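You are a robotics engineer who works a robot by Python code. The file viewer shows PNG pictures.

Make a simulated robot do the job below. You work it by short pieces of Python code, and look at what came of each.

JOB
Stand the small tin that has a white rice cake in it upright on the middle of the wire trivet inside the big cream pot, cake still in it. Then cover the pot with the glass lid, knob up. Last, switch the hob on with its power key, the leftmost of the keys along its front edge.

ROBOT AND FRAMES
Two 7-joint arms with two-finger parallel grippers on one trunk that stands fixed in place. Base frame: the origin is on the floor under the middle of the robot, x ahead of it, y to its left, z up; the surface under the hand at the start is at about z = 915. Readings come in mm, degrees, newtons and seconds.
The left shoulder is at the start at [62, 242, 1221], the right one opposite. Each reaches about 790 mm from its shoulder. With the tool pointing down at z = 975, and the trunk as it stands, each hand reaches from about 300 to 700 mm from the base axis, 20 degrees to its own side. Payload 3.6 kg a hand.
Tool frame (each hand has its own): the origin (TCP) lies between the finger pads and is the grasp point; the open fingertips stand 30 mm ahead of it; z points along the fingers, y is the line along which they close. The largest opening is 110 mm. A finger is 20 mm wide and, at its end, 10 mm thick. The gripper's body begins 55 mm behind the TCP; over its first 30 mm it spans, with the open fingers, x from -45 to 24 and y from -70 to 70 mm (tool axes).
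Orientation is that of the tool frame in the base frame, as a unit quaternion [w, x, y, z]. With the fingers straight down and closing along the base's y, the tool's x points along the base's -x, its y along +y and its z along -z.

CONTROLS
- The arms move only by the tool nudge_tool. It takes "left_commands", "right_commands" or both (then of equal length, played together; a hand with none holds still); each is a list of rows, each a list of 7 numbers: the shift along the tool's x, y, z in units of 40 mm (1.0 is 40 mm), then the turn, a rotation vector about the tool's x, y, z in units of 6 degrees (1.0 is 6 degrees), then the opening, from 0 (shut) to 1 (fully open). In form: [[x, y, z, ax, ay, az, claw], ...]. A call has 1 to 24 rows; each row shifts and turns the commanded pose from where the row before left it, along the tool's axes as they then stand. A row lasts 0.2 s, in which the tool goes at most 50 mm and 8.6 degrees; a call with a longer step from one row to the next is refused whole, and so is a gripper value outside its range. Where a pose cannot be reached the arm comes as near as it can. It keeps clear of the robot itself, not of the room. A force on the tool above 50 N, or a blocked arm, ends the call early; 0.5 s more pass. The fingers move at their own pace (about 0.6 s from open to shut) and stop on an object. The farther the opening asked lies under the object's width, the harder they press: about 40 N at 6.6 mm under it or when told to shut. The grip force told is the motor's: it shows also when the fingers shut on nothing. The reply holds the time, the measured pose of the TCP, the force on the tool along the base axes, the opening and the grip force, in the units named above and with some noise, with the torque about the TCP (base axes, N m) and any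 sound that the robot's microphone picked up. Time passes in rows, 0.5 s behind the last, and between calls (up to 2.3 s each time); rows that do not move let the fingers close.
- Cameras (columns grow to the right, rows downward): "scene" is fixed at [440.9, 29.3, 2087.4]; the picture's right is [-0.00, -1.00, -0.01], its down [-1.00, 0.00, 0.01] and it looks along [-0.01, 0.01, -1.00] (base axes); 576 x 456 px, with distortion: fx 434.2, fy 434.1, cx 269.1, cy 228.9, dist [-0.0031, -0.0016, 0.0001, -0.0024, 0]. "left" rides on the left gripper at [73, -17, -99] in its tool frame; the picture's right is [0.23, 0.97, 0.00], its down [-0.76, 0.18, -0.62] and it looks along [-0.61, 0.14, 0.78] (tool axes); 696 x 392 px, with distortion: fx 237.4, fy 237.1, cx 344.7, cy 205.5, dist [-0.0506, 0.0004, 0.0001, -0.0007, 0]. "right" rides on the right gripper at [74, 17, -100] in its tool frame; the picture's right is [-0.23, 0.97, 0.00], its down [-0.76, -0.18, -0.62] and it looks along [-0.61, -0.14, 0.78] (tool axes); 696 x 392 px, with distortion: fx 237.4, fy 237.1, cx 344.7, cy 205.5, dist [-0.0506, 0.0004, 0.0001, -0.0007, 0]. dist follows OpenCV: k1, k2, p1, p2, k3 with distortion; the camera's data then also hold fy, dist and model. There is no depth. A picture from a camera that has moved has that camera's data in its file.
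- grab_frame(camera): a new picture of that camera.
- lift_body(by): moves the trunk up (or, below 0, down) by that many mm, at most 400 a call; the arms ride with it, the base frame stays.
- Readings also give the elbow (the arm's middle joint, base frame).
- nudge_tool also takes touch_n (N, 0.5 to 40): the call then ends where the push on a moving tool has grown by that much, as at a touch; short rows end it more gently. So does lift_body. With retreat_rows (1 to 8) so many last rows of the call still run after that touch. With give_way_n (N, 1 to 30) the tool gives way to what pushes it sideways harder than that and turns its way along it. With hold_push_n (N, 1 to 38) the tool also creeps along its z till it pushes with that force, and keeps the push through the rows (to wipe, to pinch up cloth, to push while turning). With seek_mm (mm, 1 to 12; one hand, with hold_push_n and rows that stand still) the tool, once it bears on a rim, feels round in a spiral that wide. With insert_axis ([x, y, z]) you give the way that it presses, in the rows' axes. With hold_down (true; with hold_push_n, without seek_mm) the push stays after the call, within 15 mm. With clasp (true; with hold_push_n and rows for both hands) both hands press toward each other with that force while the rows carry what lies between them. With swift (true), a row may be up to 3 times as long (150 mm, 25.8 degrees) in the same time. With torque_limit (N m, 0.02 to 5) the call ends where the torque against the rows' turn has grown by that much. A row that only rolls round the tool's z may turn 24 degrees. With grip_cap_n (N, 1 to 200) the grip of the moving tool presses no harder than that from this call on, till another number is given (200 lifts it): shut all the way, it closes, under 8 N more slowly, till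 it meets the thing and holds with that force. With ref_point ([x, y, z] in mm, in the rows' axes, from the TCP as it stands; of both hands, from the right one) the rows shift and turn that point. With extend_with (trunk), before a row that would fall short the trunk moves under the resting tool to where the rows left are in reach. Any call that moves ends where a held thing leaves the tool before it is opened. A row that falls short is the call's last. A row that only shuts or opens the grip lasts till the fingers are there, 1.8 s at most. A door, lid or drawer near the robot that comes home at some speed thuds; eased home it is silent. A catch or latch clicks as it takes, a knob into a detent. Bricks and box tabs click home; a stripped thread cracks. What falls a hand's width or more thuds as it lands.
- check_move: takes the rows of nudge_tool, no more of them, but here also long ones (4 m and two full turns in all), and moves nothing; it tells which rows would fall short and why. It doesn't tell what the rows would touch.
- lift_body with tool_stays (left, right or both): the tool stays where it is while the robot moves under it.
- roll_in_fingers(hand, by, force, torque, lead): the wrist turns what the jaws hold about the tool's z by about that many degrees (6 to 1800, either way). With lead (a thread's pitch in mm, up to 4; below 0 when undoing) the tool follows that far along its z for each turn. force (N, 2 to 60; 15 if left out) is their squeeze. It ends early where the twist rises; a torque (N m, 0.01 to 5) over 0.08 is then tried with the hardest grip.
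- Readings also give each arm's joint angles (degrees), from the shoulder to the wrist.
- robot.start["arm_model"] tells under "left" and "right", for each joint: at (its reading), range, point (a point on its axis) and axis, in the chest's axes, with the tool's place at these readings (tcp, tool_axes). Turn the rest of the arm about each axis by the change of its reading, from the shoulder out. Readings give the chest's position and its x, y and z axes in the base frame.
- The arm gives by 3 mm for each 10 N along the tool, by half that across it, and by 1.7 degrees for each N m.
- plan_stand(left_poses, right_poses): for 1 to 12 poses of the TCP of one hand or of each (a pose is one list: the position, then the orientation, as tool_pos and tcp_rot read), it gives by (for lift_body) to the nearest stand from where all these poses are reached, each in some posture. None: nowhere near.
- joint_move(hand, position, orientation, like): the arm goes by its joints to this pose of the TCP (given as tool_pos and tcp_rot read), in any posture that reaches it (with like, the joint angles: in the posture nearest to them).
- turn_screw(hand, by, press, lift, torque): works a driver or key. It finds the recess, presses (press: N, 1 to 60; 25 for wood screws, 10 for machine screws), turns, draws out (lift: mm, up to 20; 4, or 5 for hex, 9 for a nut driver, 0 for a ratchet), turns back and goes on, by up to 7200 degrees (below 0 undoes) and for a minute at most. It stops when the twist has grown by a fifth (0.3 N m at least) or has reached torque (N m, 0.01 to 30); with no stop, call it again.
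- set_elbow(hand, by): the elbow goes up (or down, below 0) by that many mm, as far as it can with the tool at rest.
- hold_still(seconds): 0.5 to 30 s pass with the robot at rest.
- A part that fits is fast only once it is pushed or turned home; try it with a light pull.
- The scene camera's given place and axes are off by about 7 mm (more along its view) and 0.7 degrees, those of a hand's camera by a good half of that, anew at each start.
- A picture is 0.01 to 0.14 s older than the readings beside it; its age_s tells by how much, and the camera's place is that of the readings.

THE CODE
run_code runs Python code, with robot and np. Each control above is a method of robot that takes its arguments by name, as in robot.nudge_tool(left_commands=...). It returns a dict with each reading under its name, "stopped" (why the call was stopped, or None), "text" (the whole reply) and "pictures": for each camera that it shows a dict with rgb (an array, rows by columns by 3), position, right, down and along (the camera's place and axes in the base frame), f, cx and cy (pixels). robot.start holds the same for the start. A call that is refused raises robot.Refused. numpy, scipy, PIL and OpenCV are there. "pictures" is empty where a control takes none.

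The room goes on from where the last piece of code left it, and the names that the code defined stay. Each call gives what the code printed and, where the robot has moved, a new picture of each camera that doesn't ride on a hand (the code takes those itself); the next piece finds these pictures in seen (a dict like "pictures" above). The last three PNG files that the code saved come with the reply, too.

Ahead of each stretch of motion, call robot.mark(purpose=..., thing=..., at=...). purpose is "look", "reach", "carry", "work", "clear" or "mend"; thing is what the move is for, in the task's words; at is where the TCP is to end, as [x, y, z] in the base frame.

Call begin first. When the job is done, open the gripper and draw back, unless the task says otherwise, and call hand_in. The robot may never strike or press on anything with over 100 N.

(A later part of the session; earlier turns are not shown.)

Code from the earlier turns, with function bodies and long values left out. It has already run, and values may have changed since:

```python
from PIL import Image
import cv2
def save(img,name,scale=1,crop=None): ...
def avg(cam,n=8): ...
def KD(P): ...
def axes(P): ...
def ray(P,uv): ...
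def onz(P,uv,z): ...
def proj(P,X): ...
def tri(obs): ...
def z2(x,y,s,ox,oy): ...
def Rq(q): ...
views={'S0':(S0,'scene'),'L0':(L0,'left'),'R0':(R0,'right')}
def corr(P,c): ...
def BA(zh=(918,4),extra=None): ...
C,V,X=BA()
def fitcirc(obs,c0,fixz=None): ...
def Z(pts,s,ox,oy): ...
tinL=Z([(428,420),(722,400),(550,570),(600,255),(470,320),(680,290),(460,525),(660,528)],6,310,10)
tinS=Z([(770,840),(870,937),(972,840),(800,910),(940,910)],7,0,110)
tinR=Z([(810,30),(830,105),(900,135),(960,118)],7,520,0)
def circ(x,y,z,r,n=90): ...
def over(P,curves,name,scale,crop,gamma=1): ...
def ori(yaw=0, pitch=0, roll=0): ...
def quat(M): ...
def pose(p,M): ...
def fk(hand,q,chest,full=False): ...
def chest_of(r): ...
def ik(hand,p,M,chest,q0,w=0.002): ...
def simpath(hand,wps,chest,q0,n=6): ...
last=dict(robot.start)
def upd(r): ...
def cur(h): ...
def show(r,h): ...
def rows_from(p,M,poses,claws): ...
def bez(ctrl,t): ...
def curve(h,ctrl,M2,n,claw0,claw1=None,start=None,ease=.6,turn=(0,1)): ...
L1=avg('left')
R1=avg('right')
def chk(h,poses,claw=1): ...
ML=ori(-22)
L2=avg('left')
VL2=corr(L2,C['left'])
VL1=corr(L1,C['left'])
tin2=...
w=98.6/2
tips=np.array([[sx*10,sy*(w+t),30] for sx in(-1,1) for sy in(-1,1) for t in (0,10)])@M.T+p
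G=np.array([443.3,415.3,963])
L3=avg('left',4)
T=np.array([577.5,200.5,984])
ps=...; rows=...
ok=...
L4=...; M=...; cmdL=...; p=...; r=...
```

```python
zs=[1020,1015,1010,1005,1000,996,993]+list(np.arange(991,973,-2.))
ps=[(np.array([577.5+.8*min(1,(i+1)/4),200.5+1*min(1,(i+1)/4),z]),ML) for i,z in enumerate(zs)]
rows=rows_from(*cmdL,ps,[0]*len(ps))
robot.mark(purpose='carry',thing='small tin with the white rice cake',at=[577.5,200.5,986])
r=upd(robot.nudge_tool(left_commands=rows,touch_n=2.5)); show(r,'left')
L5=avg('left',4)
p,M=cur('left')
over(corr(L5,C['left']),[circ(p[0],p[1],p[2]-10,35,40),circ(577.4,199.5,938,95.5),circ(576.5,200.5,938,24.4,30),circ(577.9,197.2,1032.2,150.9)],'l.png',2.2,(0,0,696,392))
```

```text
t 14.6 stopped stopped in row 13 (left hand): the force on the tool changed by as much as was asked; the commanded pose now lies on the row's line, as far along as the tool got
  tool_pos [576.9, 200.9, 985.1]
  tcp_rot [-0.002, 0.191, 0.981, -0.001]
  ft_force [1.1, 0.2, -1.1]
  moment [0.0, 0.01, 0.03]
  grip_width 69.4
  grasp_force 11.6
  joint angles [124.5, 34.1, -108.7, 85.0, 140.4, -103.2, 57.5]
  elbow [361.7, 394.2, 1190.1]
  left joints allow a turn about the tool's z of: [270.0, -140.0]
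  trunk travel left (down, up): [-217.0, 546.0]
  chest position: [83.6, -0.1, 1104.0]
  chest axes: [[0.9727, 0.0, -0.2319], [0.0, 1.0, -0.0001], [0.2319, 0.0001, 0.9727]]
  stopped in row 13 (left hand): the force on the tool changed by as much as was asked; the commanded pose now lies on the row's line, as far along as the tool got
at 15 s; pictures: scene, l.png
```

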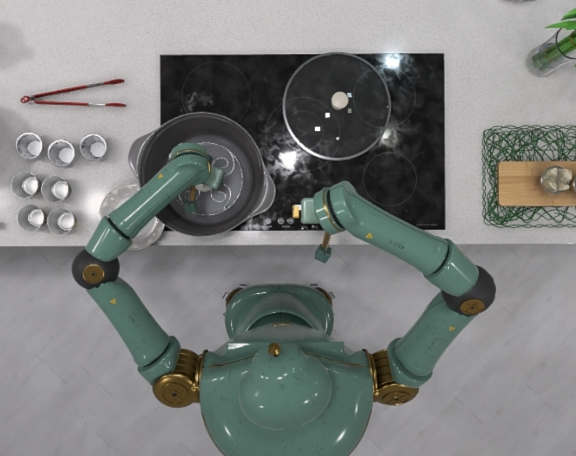

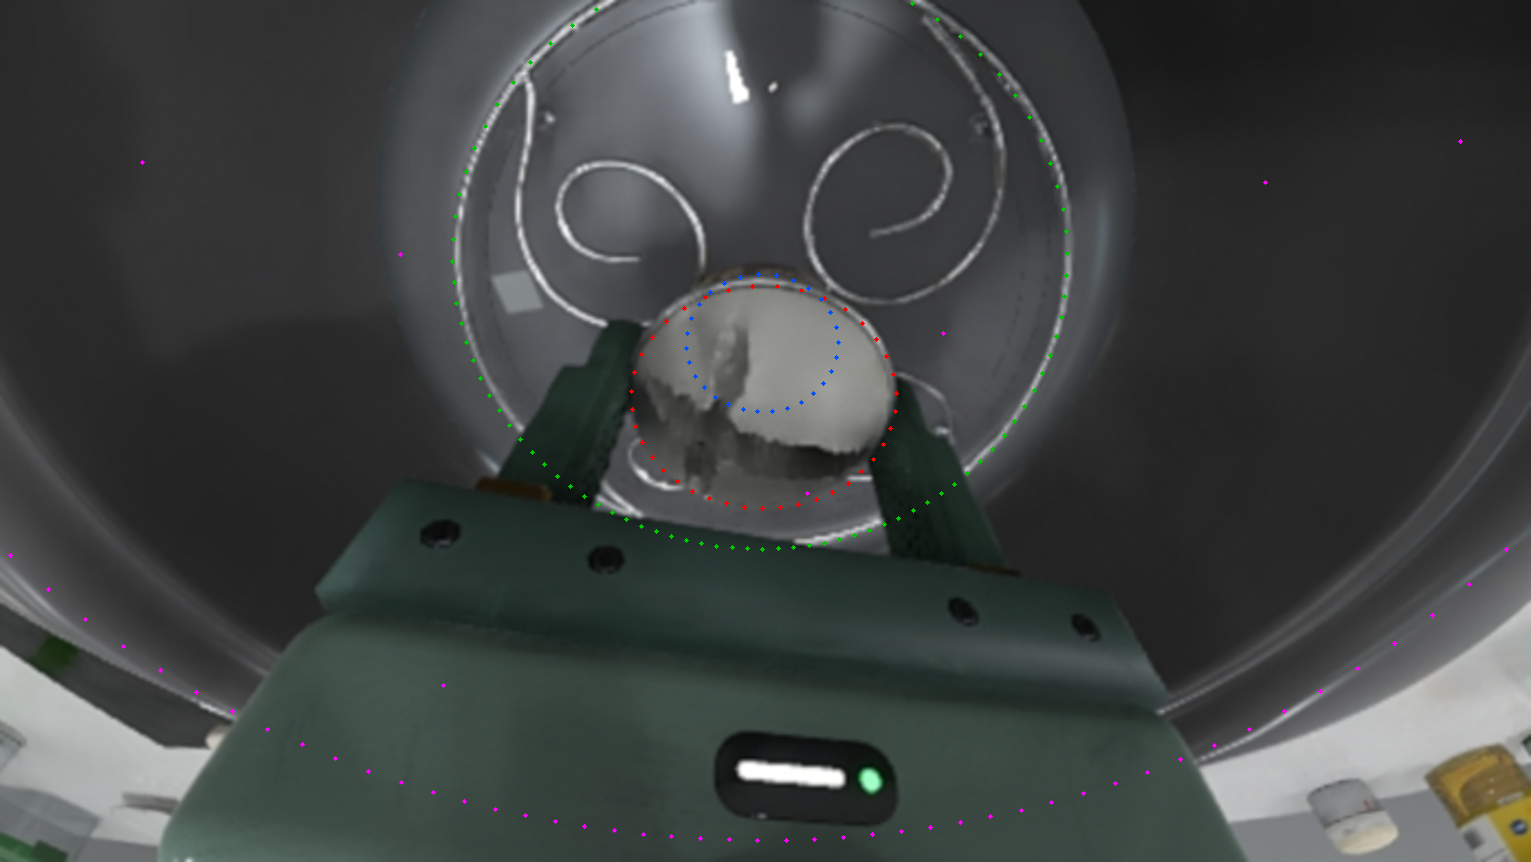

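```python
over(VL1,[circ(774,-150.1,973,22,24),circ(774,-150.1,950,18,24)],'l.png',18,(0,205,70,265))
over(V['L0'],[circ(774,-150.1,973,22,24),circ(774,-150.1,950,18,24)],'l1.png',22,(55,172,110,217))
MR=ori(10,45);MP=ori(38,45)
K=np.array([773.7,-150.1,971]); 
gR=K-14*MR[:,2]; pre=gR-55*MR[:,2]; print(gR,pre)
PC=np.array([578,198,1080.]); pl=PC-14*MP[:,2]
MK=ori(38,35)
wps=[(pre,MR),(gR,MR),(gR+[-20,0,140],ori(12,45)),(pl+[0,0,40],MP),(pl,MP),(pl-60*MP[:,2],MP),([415,-5,1080],MK),([452,28,945],MK)]
chk('right',wps)
for o in simpath('right',wps,chest_of(last),last['right_joint angles']): print(o)
chk('left',[([577,201,1110],ML),([520,450,1150],ori(-10))])
```

```text
[ 763.95090064 -151.81902926  980.89949494] [ 725.65086742 -158.57235847 1019.7903679 ]
right hand would fall short: row 4, 5, 6, 7 (row 4: the arm would meet the other arm; short by 100.0 mm and 6.0 degrees; another posture of the arm reaches the last pose; with extend_with the robot looks for a place from which the rows are in reach)
(array([ 117.,   31., -102.,   80., -127.,   63., -148.]), np.float64(0.0), array([ 379., -376., 1161.]))
(array([ 111.,   24., -101.,   67., -125.,   57., -152.]), np.float64(0.0), array([ 397., -344., 1133.]))
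(array([ 125.,   24.,  -98.,   65., -115.,   70., -166.]), np.float64(0.0), array([ 380., -344., 1203.]))
(array([ 129.,   -9.,  -91.,   68., -116.,   72., -153.]), np.float64(0.0), array([ 377., -165., 1228.]))
(array([ 125.,   -8.,  -93.,   72., -120.,   69., -148.]), np.float64(0.0), array([ 386., -169., 1210.]))
(array([ 131.,   -2.,  -91.,   82., -118.,   74., -146.]), np.float64(0.0), array([ 378., -201., 1243.]))
(array([ 134.,   28.,  -90.,  128., -116.,   82., -135.]), np.float64(0.0), array([ 351., -360., 1249.]))
(array([ 119.,   19., -104.,  124., -139.,   74., -123.]), np.float64(0.0), array([ 398., -318., 1172.]))
every row is in reach
at 15 s; pictures: scene, l.png, l1.png
```

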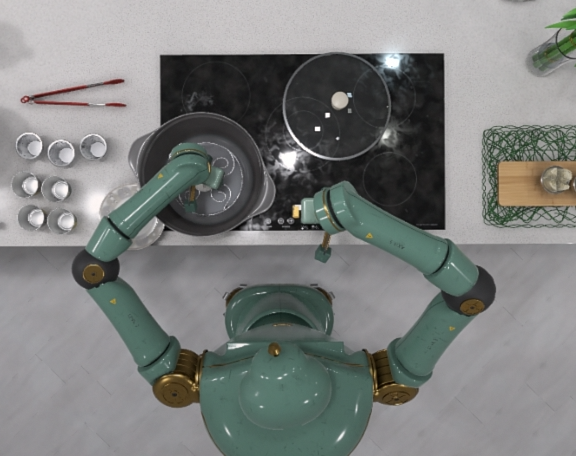

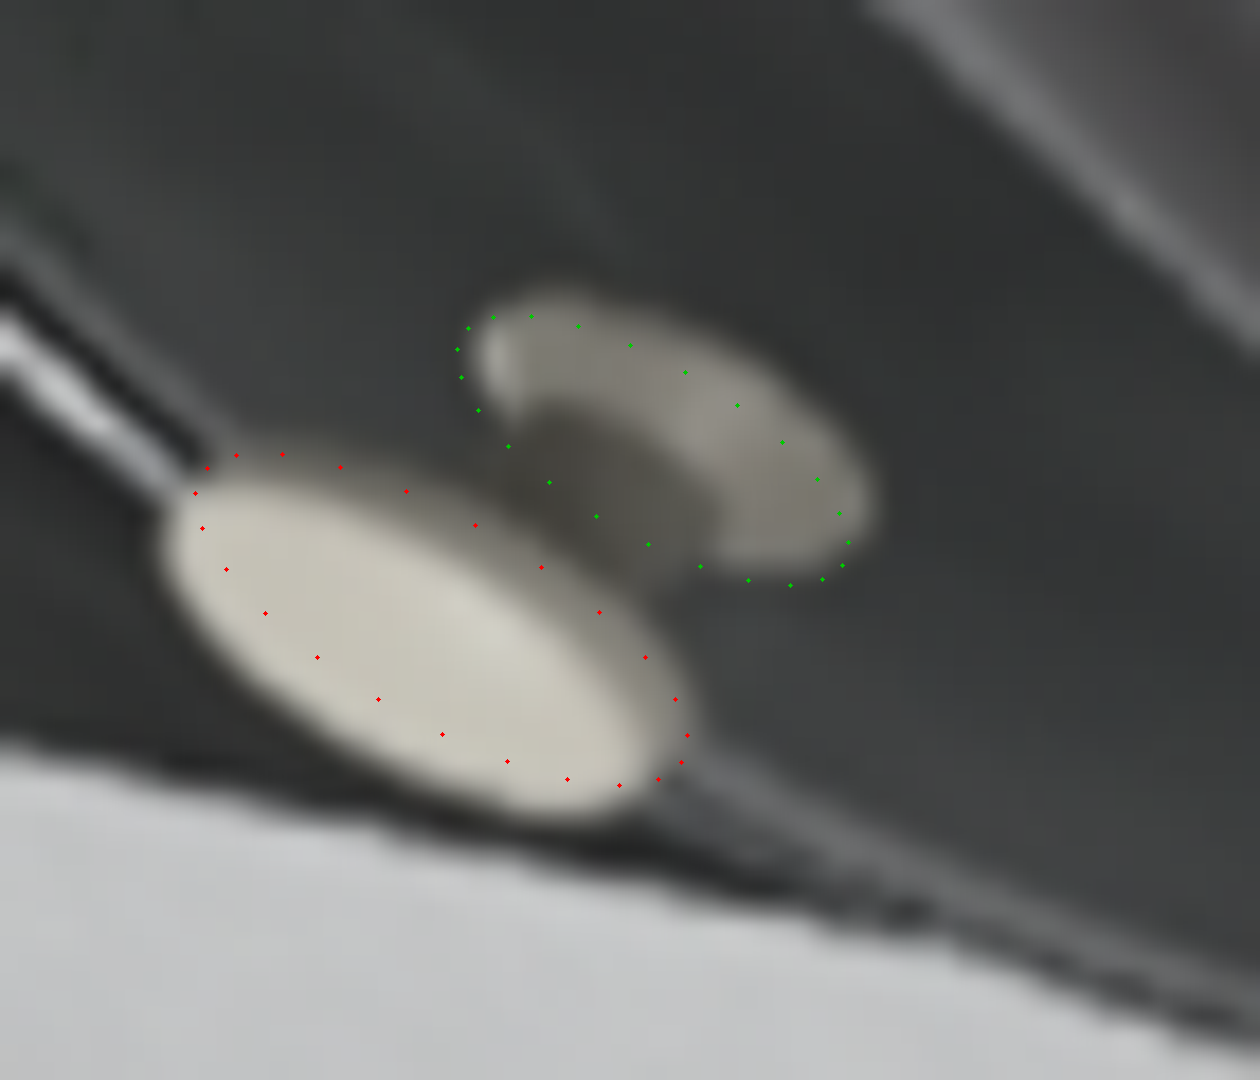

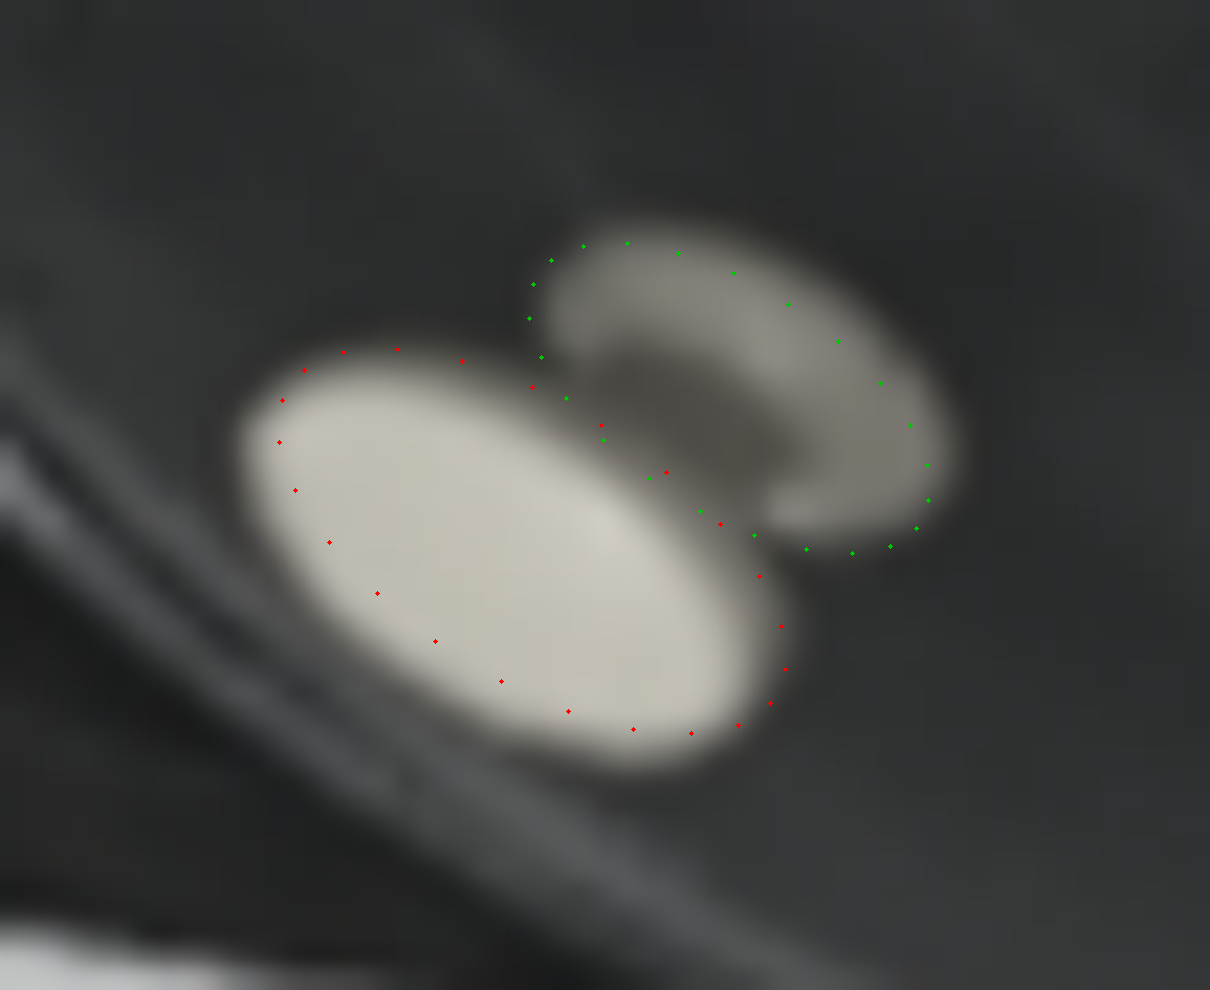

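```python
park=[500,455,1150]
robot.mark(purpose='clear',thing='small tin with the white rice cake',at=park)
p,M=cur('left')
rows,ps=curve('left',[[p[0],p[1],1110],[p[0],p[1]+5,1155],[540,330,1150],park],ori(-10),13,.88,.88,ease=.8)
print([q[0].round().tolist() for q in ps],max(np.linalg.norm(x[:3])*40 for x in rows))
r=upd(robot.nudge_tool(left_commands=[[0,0,0,0,0,0,.88]]+rows)); show(r,'left')
S2=avg('scene');L6=avg('left')
over(corr(S2,C['scene']),[circ(577,200,975,35,30),circ(577.9,197.2,1032.2,150.9)],'s.png',7,(90,100,290,260))
over(corr(L6,C['left']),[circ(577,200,975,35,30),circ(577.9,197.2,1032.2,150.9)],'l.png',4,(0,0,380,300))
```

```text
[[577.0, 201.0, 996.0], [577.0, 201.0, 1016.0], [577.0, 202.0, 1044.0], [575.0, 208.0, 1077.0], [571.0, 223.0, 1111.0], [562.0, 255.0, 1133.0], [550.0, 293.0, 1144.0], [539.0, 331.0, 1148.0], [528.0, 367.0, 1150.0], [518.0, 399.0, 1150.0], [509.0, 425.0, 1150.0], [503.0, 445.0, 1150.0], [500.0, 455.0, 1150.0]] 40.92719807238267
t 17.2 stopped None
  tool_pos [544.4, 314.6, 1144.0]
  tcp_rot [0.002, 0.125, 0.992, -0.001]
  ft_force [0.4, 0.3, 1.0]
  moment [0.0, -0.06, 0.03]
  grip_width 96.7
  grasp_force 0.1
  joint angles [144.3, 43.8, -111.3, 77.6, 164.1, -131.1, 65.0]
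  elbow [294.5, 441.3, 1253.4]
  left hand out of reach, approached as far as the arm can: row 9 (row 9: joint 5 at its end (1 is at the shoulder); short by 15.0 mm and 1.0 degrees)
  left joints allow a turn about the tool's z of: [240.0, -110.0]
  trunk travel left (down, up): [-217.0, 546.0]
  chest position: [83.7, -0.1, 1103.8]
  chest axes: [[0.9727, -0.0001, -0.2322], [0.0001, 1.0, -0.0002], [0.2322, 0.0002, 0.9727]]
at 17 s; pictures: scene, s.png, l.png
```

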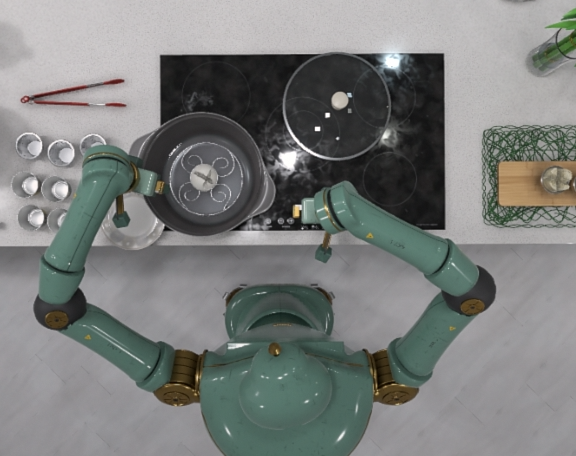

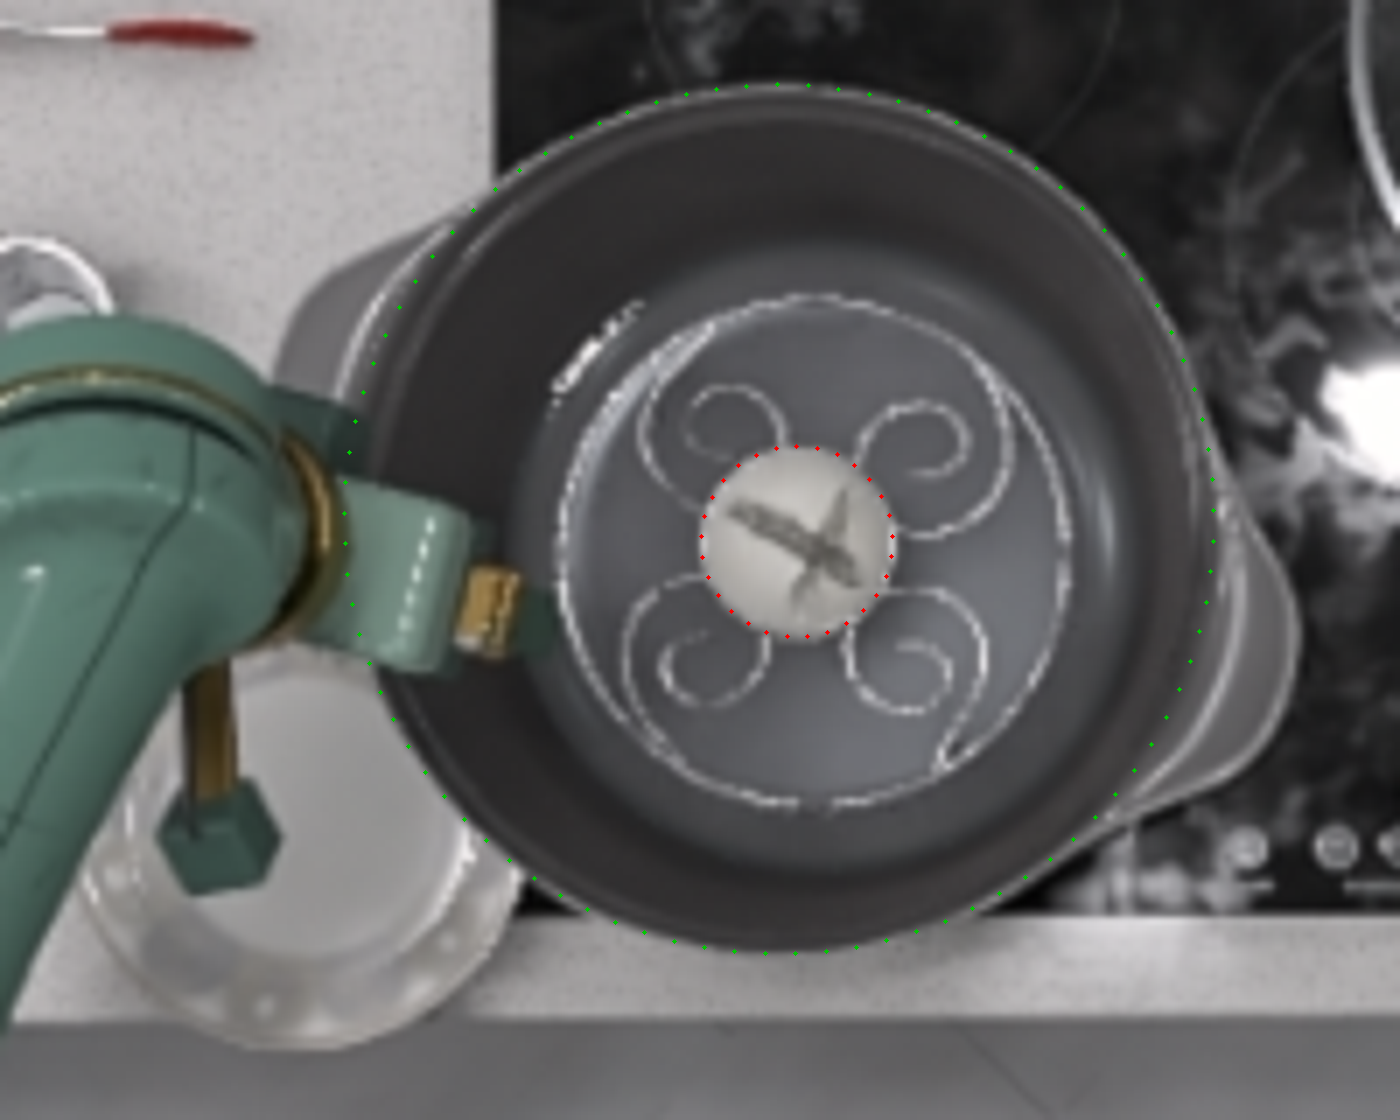

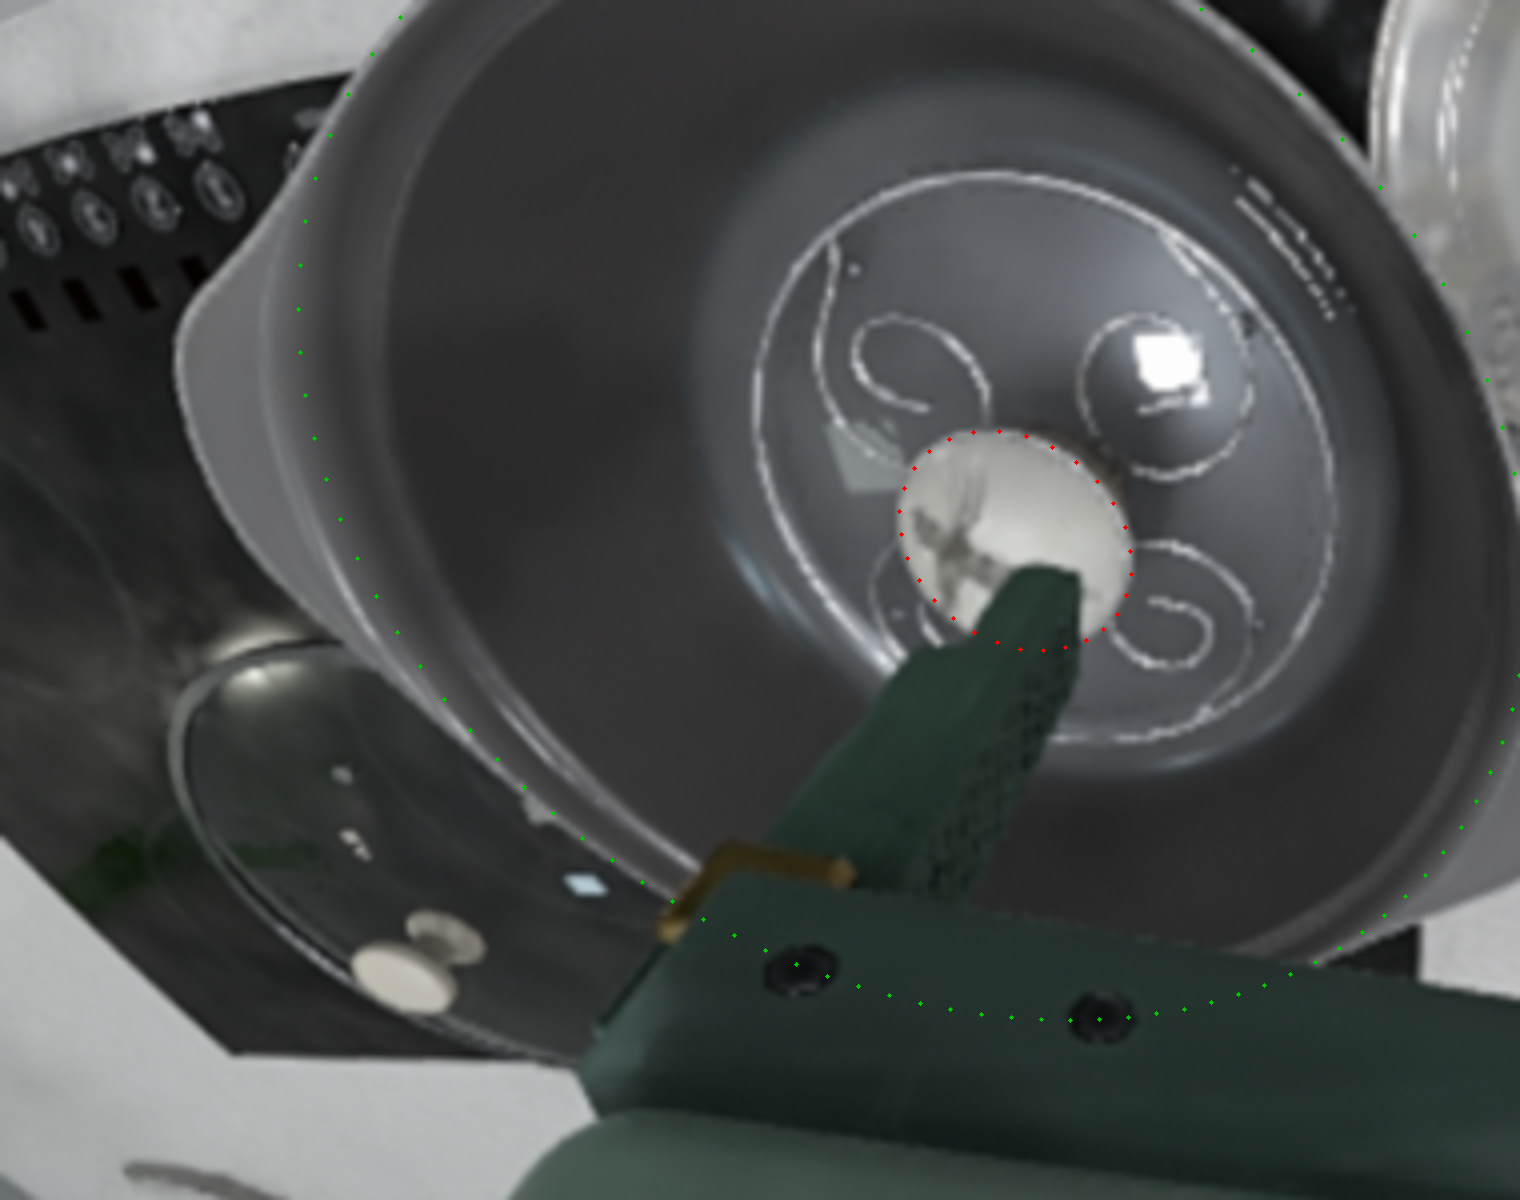

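```python
K=np.array([773.7,-150.1,974]); gR=K-12*MR[:,2]; pre=gR-58*MR[:,2]
n=12
rowsR,psR=curve('right',[[610,-160,1150],pre],MR,n,1,.7,ease=.8)
print(max(np.linalg.norm(x[:3])*40 for x in rowsR),max(np.linalg.norm(x[3:6])*6 for x in rowsR))
for park,Mp in [([500,465,1100],ori(-10)),([500,465,1115],ori(-10,8)),([500,465,1120],ori(-10,15))]:
    rowsL,psL=curve('left',[park],Mp,n,.88,.88,ease=.8)
    print(park,robot.check_move(left_commands=rowsL,right_commands=rowsR)['text'],simpath('left',[(park,Mp)],chest_of(last),last['left_joint angles']))
```

```text
35.56214993863219 5.317562721515982
[500, 465, 1100] every row is in reach [(array([ 146.,   64., -114.,   81.,  157., -136.,   57.]), np.float64(1.8), array([ 229.,  511., 1198.]))]
[500, 465, 1115] every row is in reach [(array([ 146.,   68., -108.,   85.,  151., -132.,   55.]), np.float64(0.0), array([ 214.,  521., 1188.]))]
[500, 465, 1120] every row is in reach [(array([ 145.,   72., -104.,   90.,  144., -125.,   52.]), np.float64(0.0), array([ 199.,  530., 1175.]))]
at 17 s; pictures: scene
```

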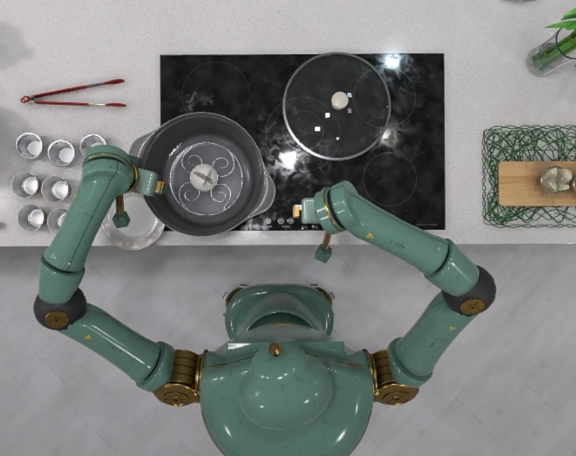

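```python
robot.mark(purpose='reach',thing='glass lid, by its knob',at=gR.round(1).tolist())
r=upd(robot.nudge_tool(left_commands=rowsL,right_commands=rowsR)); show(r,'right'); print(r['left_tool_pos'],pre)
cmdR=psR[-1]
R2=avg('right');L7=avg('left');S3=avg('scene')
VR2=corr(R2,C['right'])
p,M=cur('right');w=r['right_grip_width']/2
tips=np.array([[sx*10,sy*(w+t),30] for sx in(-1,1) for sy in(-1,1) for t in (0,10)])@M.T+p
over(VR2,[circ(774,-150.1,977,22,30),circ(774,-150.1,948,18,24),circ(773.1,-150.2,919.6,146),tips],'r.png',2.2,(0,0,696,392))
over(VR2,[circ(774,-150.1,977,22,30),circ(774,-150.1,948,18,24),circ(773.1,-150.2,919.6,146),tips],'r1.png',7,(245,90,455,230))
over(corr(L7,C['left']),[circ(577,200,975,35,30),circ(577.9,197.2,1032.2,150.9)],'l.png',4,(0,0,380,300))
```

```text
t 20.1 stopped None
  tool_pos [724.8, -158.1, 1023.6]
  tcp_rot [0.378, -0.082, 0.922, 0.033]
  ft_force [-0.7, -0.6, 1.3]
  moment [0.02, -0.01, 0.0]
  grip_width 76.9
  grasp_force 0.0
  joint angles [118.0, 30.6, -102.3, 80.0, -126.0, 63.4, -148.4]
  elbow [377.9, -373.4, 1165.2]
  left joints allow a turn about the tool's z of: [250.0, -130.0]
  right joints allow a turn about the tool's z of: [340.0, -30.0]
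  trunk travel left (down, up): [-217.0, 546.0]
  chest position: [83.8, -0.0, 1103.8]
  chest axes: [[0.9726, -0.0001, -0.2323], [0.0, 1.0, -0.0002], [0.2323, 0.0002, 0.9726]]
[501.2, 467.2, 1121.4] [ 724.95450318 -158.69514628 1023.49747468]
at 20 s; pictures: scene, r.png, r1.png, l.png
```

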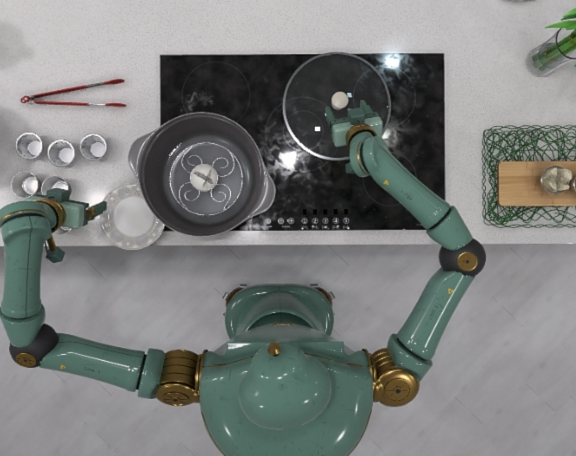

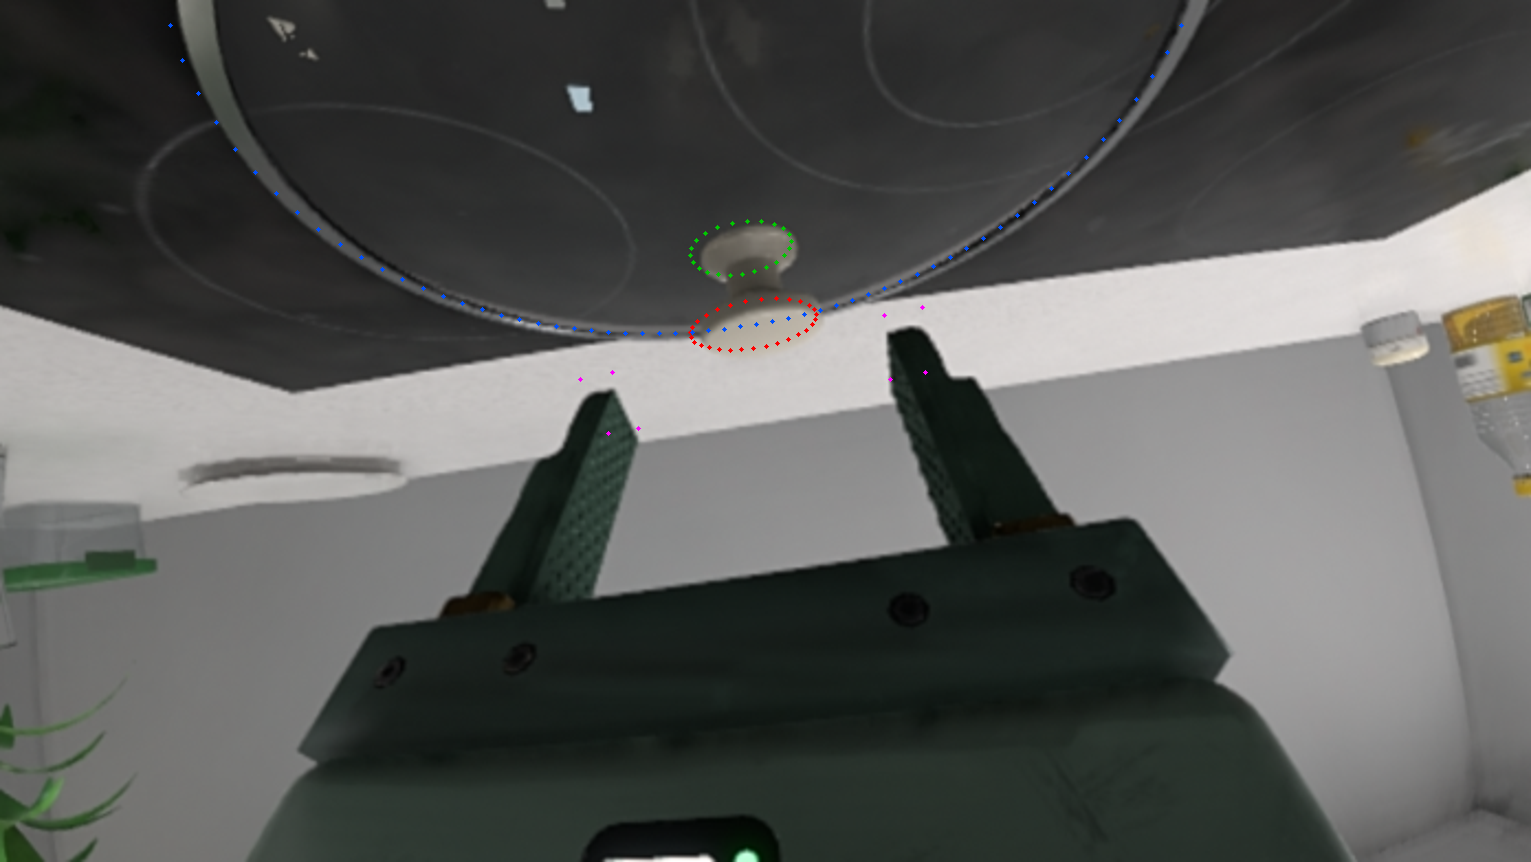

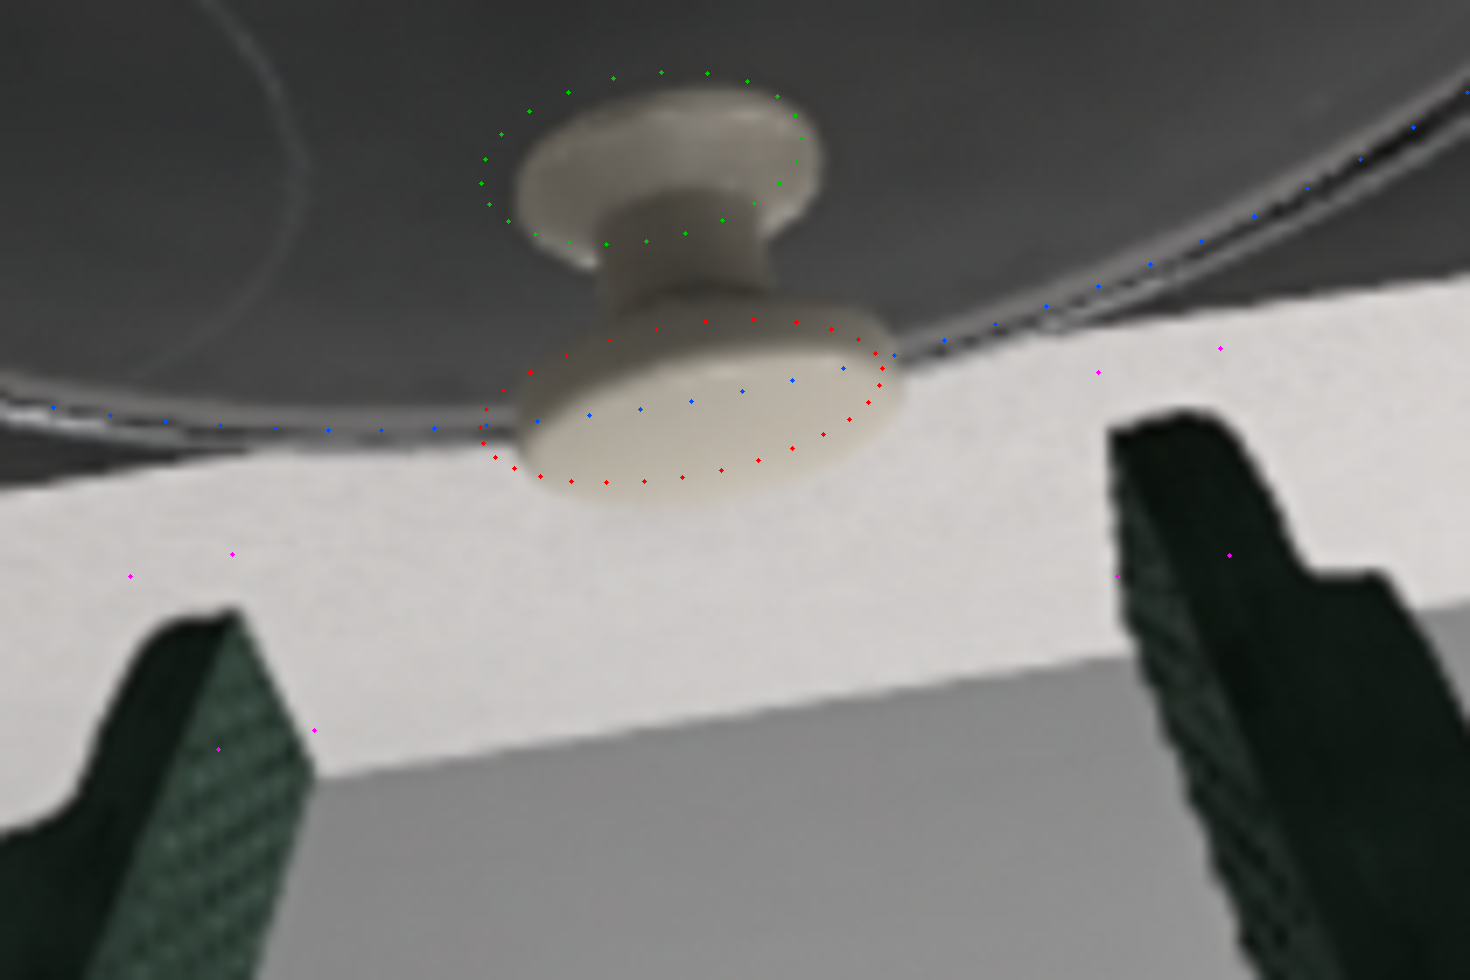

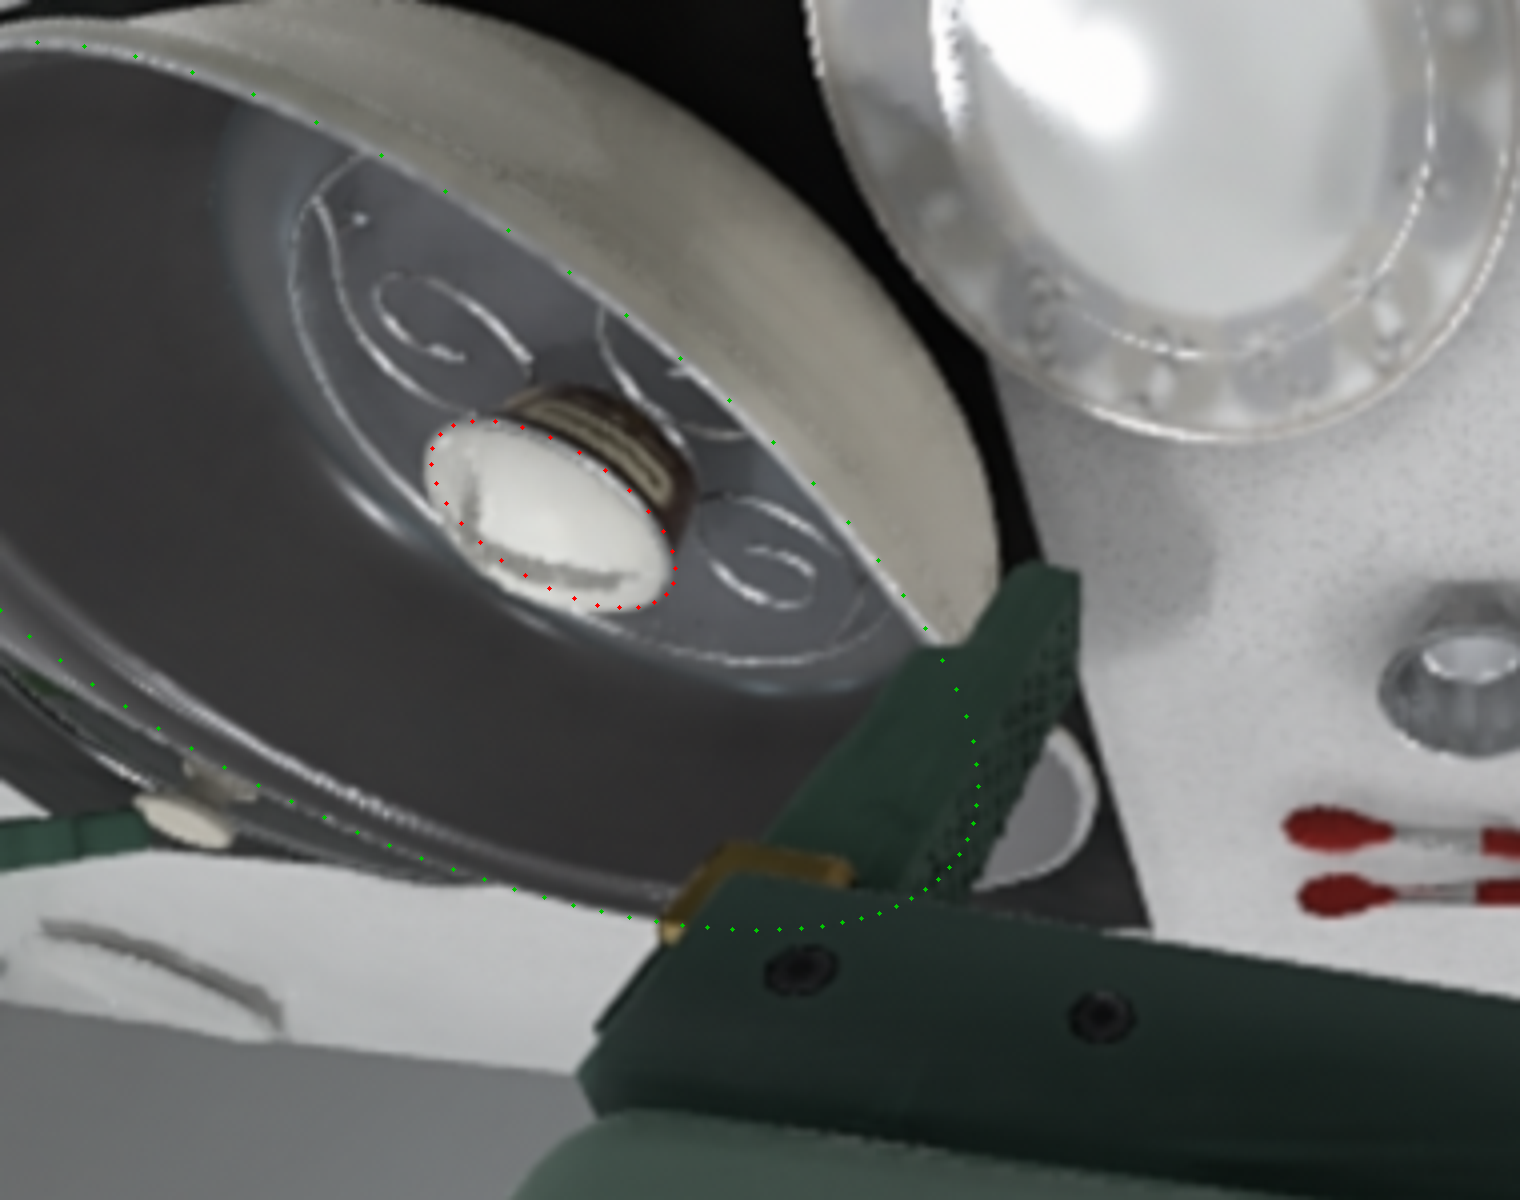

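```python
views.update({'R1':(R1,'right'),'L1':(L1,'left'),'R2':(R2,'right'),'L6':(L6,'left'),'L7':(L7,'left'),'L4':(L4,'left'),'S3':(S3,'scene')})
def rect(P,c,half,res=.5):
    g=np.arange(-half,half+1e-6,res); xx,yy=np.meshgrid(c[0]-g,c[1]-g,indexing='ij')
    uv=proj(P,np.c_[xx.ravel(),yy.ravel(),np.full(xx.size,c[2])]).reshape(*xx.shape,2).astype(np.float32)
    return cv2.remap(np.asarray(P['rgb'],np.float32),uv[...,0],uv[...,1],cv2.INTER_CUBIC)
def tiles(items,name,half=12,sc=10,cols=6):
    T=[]
    for n,v in items:
        P=corr(views[v][0],C[views[v][1]]); uv=proj(P,X[n]); o=np.round(uv).astype(int)-half
        im=Image.fromarray(np.clip(P['rgb'],0,255).astype(np.uint8)).crop((o[0],o[1],o[0]+2*half+1,o[1]+2*half+1)).resize(((2*half+1)*sc,)*2,Image.BICUBIC)
        a=np.array(im); q=((uv+.5-o)*sc).round().astype(int); cv2.circle(a,tuple(int(x) for x in q),2,(255,0,0),-1)
        cv2.putText(a,n+' '+v,(3,16),0,.55,(255,255,0),1); T.append(a); ORG[(n,v)]=(o,len(T)-1)
    while len(T)%cols: T.append(np.zeros_like(T[0]))
    Image.fromarray(np.vstack([np.hstack(T[i:i+cols]) for i in range(0,len(T),cols)])).save(name)
ORG={}
X['hobBL']=onz(V['S0'],z2(401,138,2.5,0,0),915)
items=[(n,'R1') for n in ['key','minus','plus','k5','i3','hobFR','tFR','tFL','tBL','tBR']]+[('hobBR','R2'),('hobBL','R2'),('hobBL','S3'),('k5','S3'),('key','S3'),('hobBL','L7'),('plus','L1'),('k1','L1'),('tFR','L1'),('tBL','L1'),('k1','L6'),('hobBR','L6'),('tFR','L6'),('tFL','L6'),('tBL','L6'),('tFR','L4'),('tFL','L4'),('tFR','L7'),('tBL','L7'),('i1','L6')]
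tiles(items,'t.png')
```

```text
at 20 s; pictures: t.png
```

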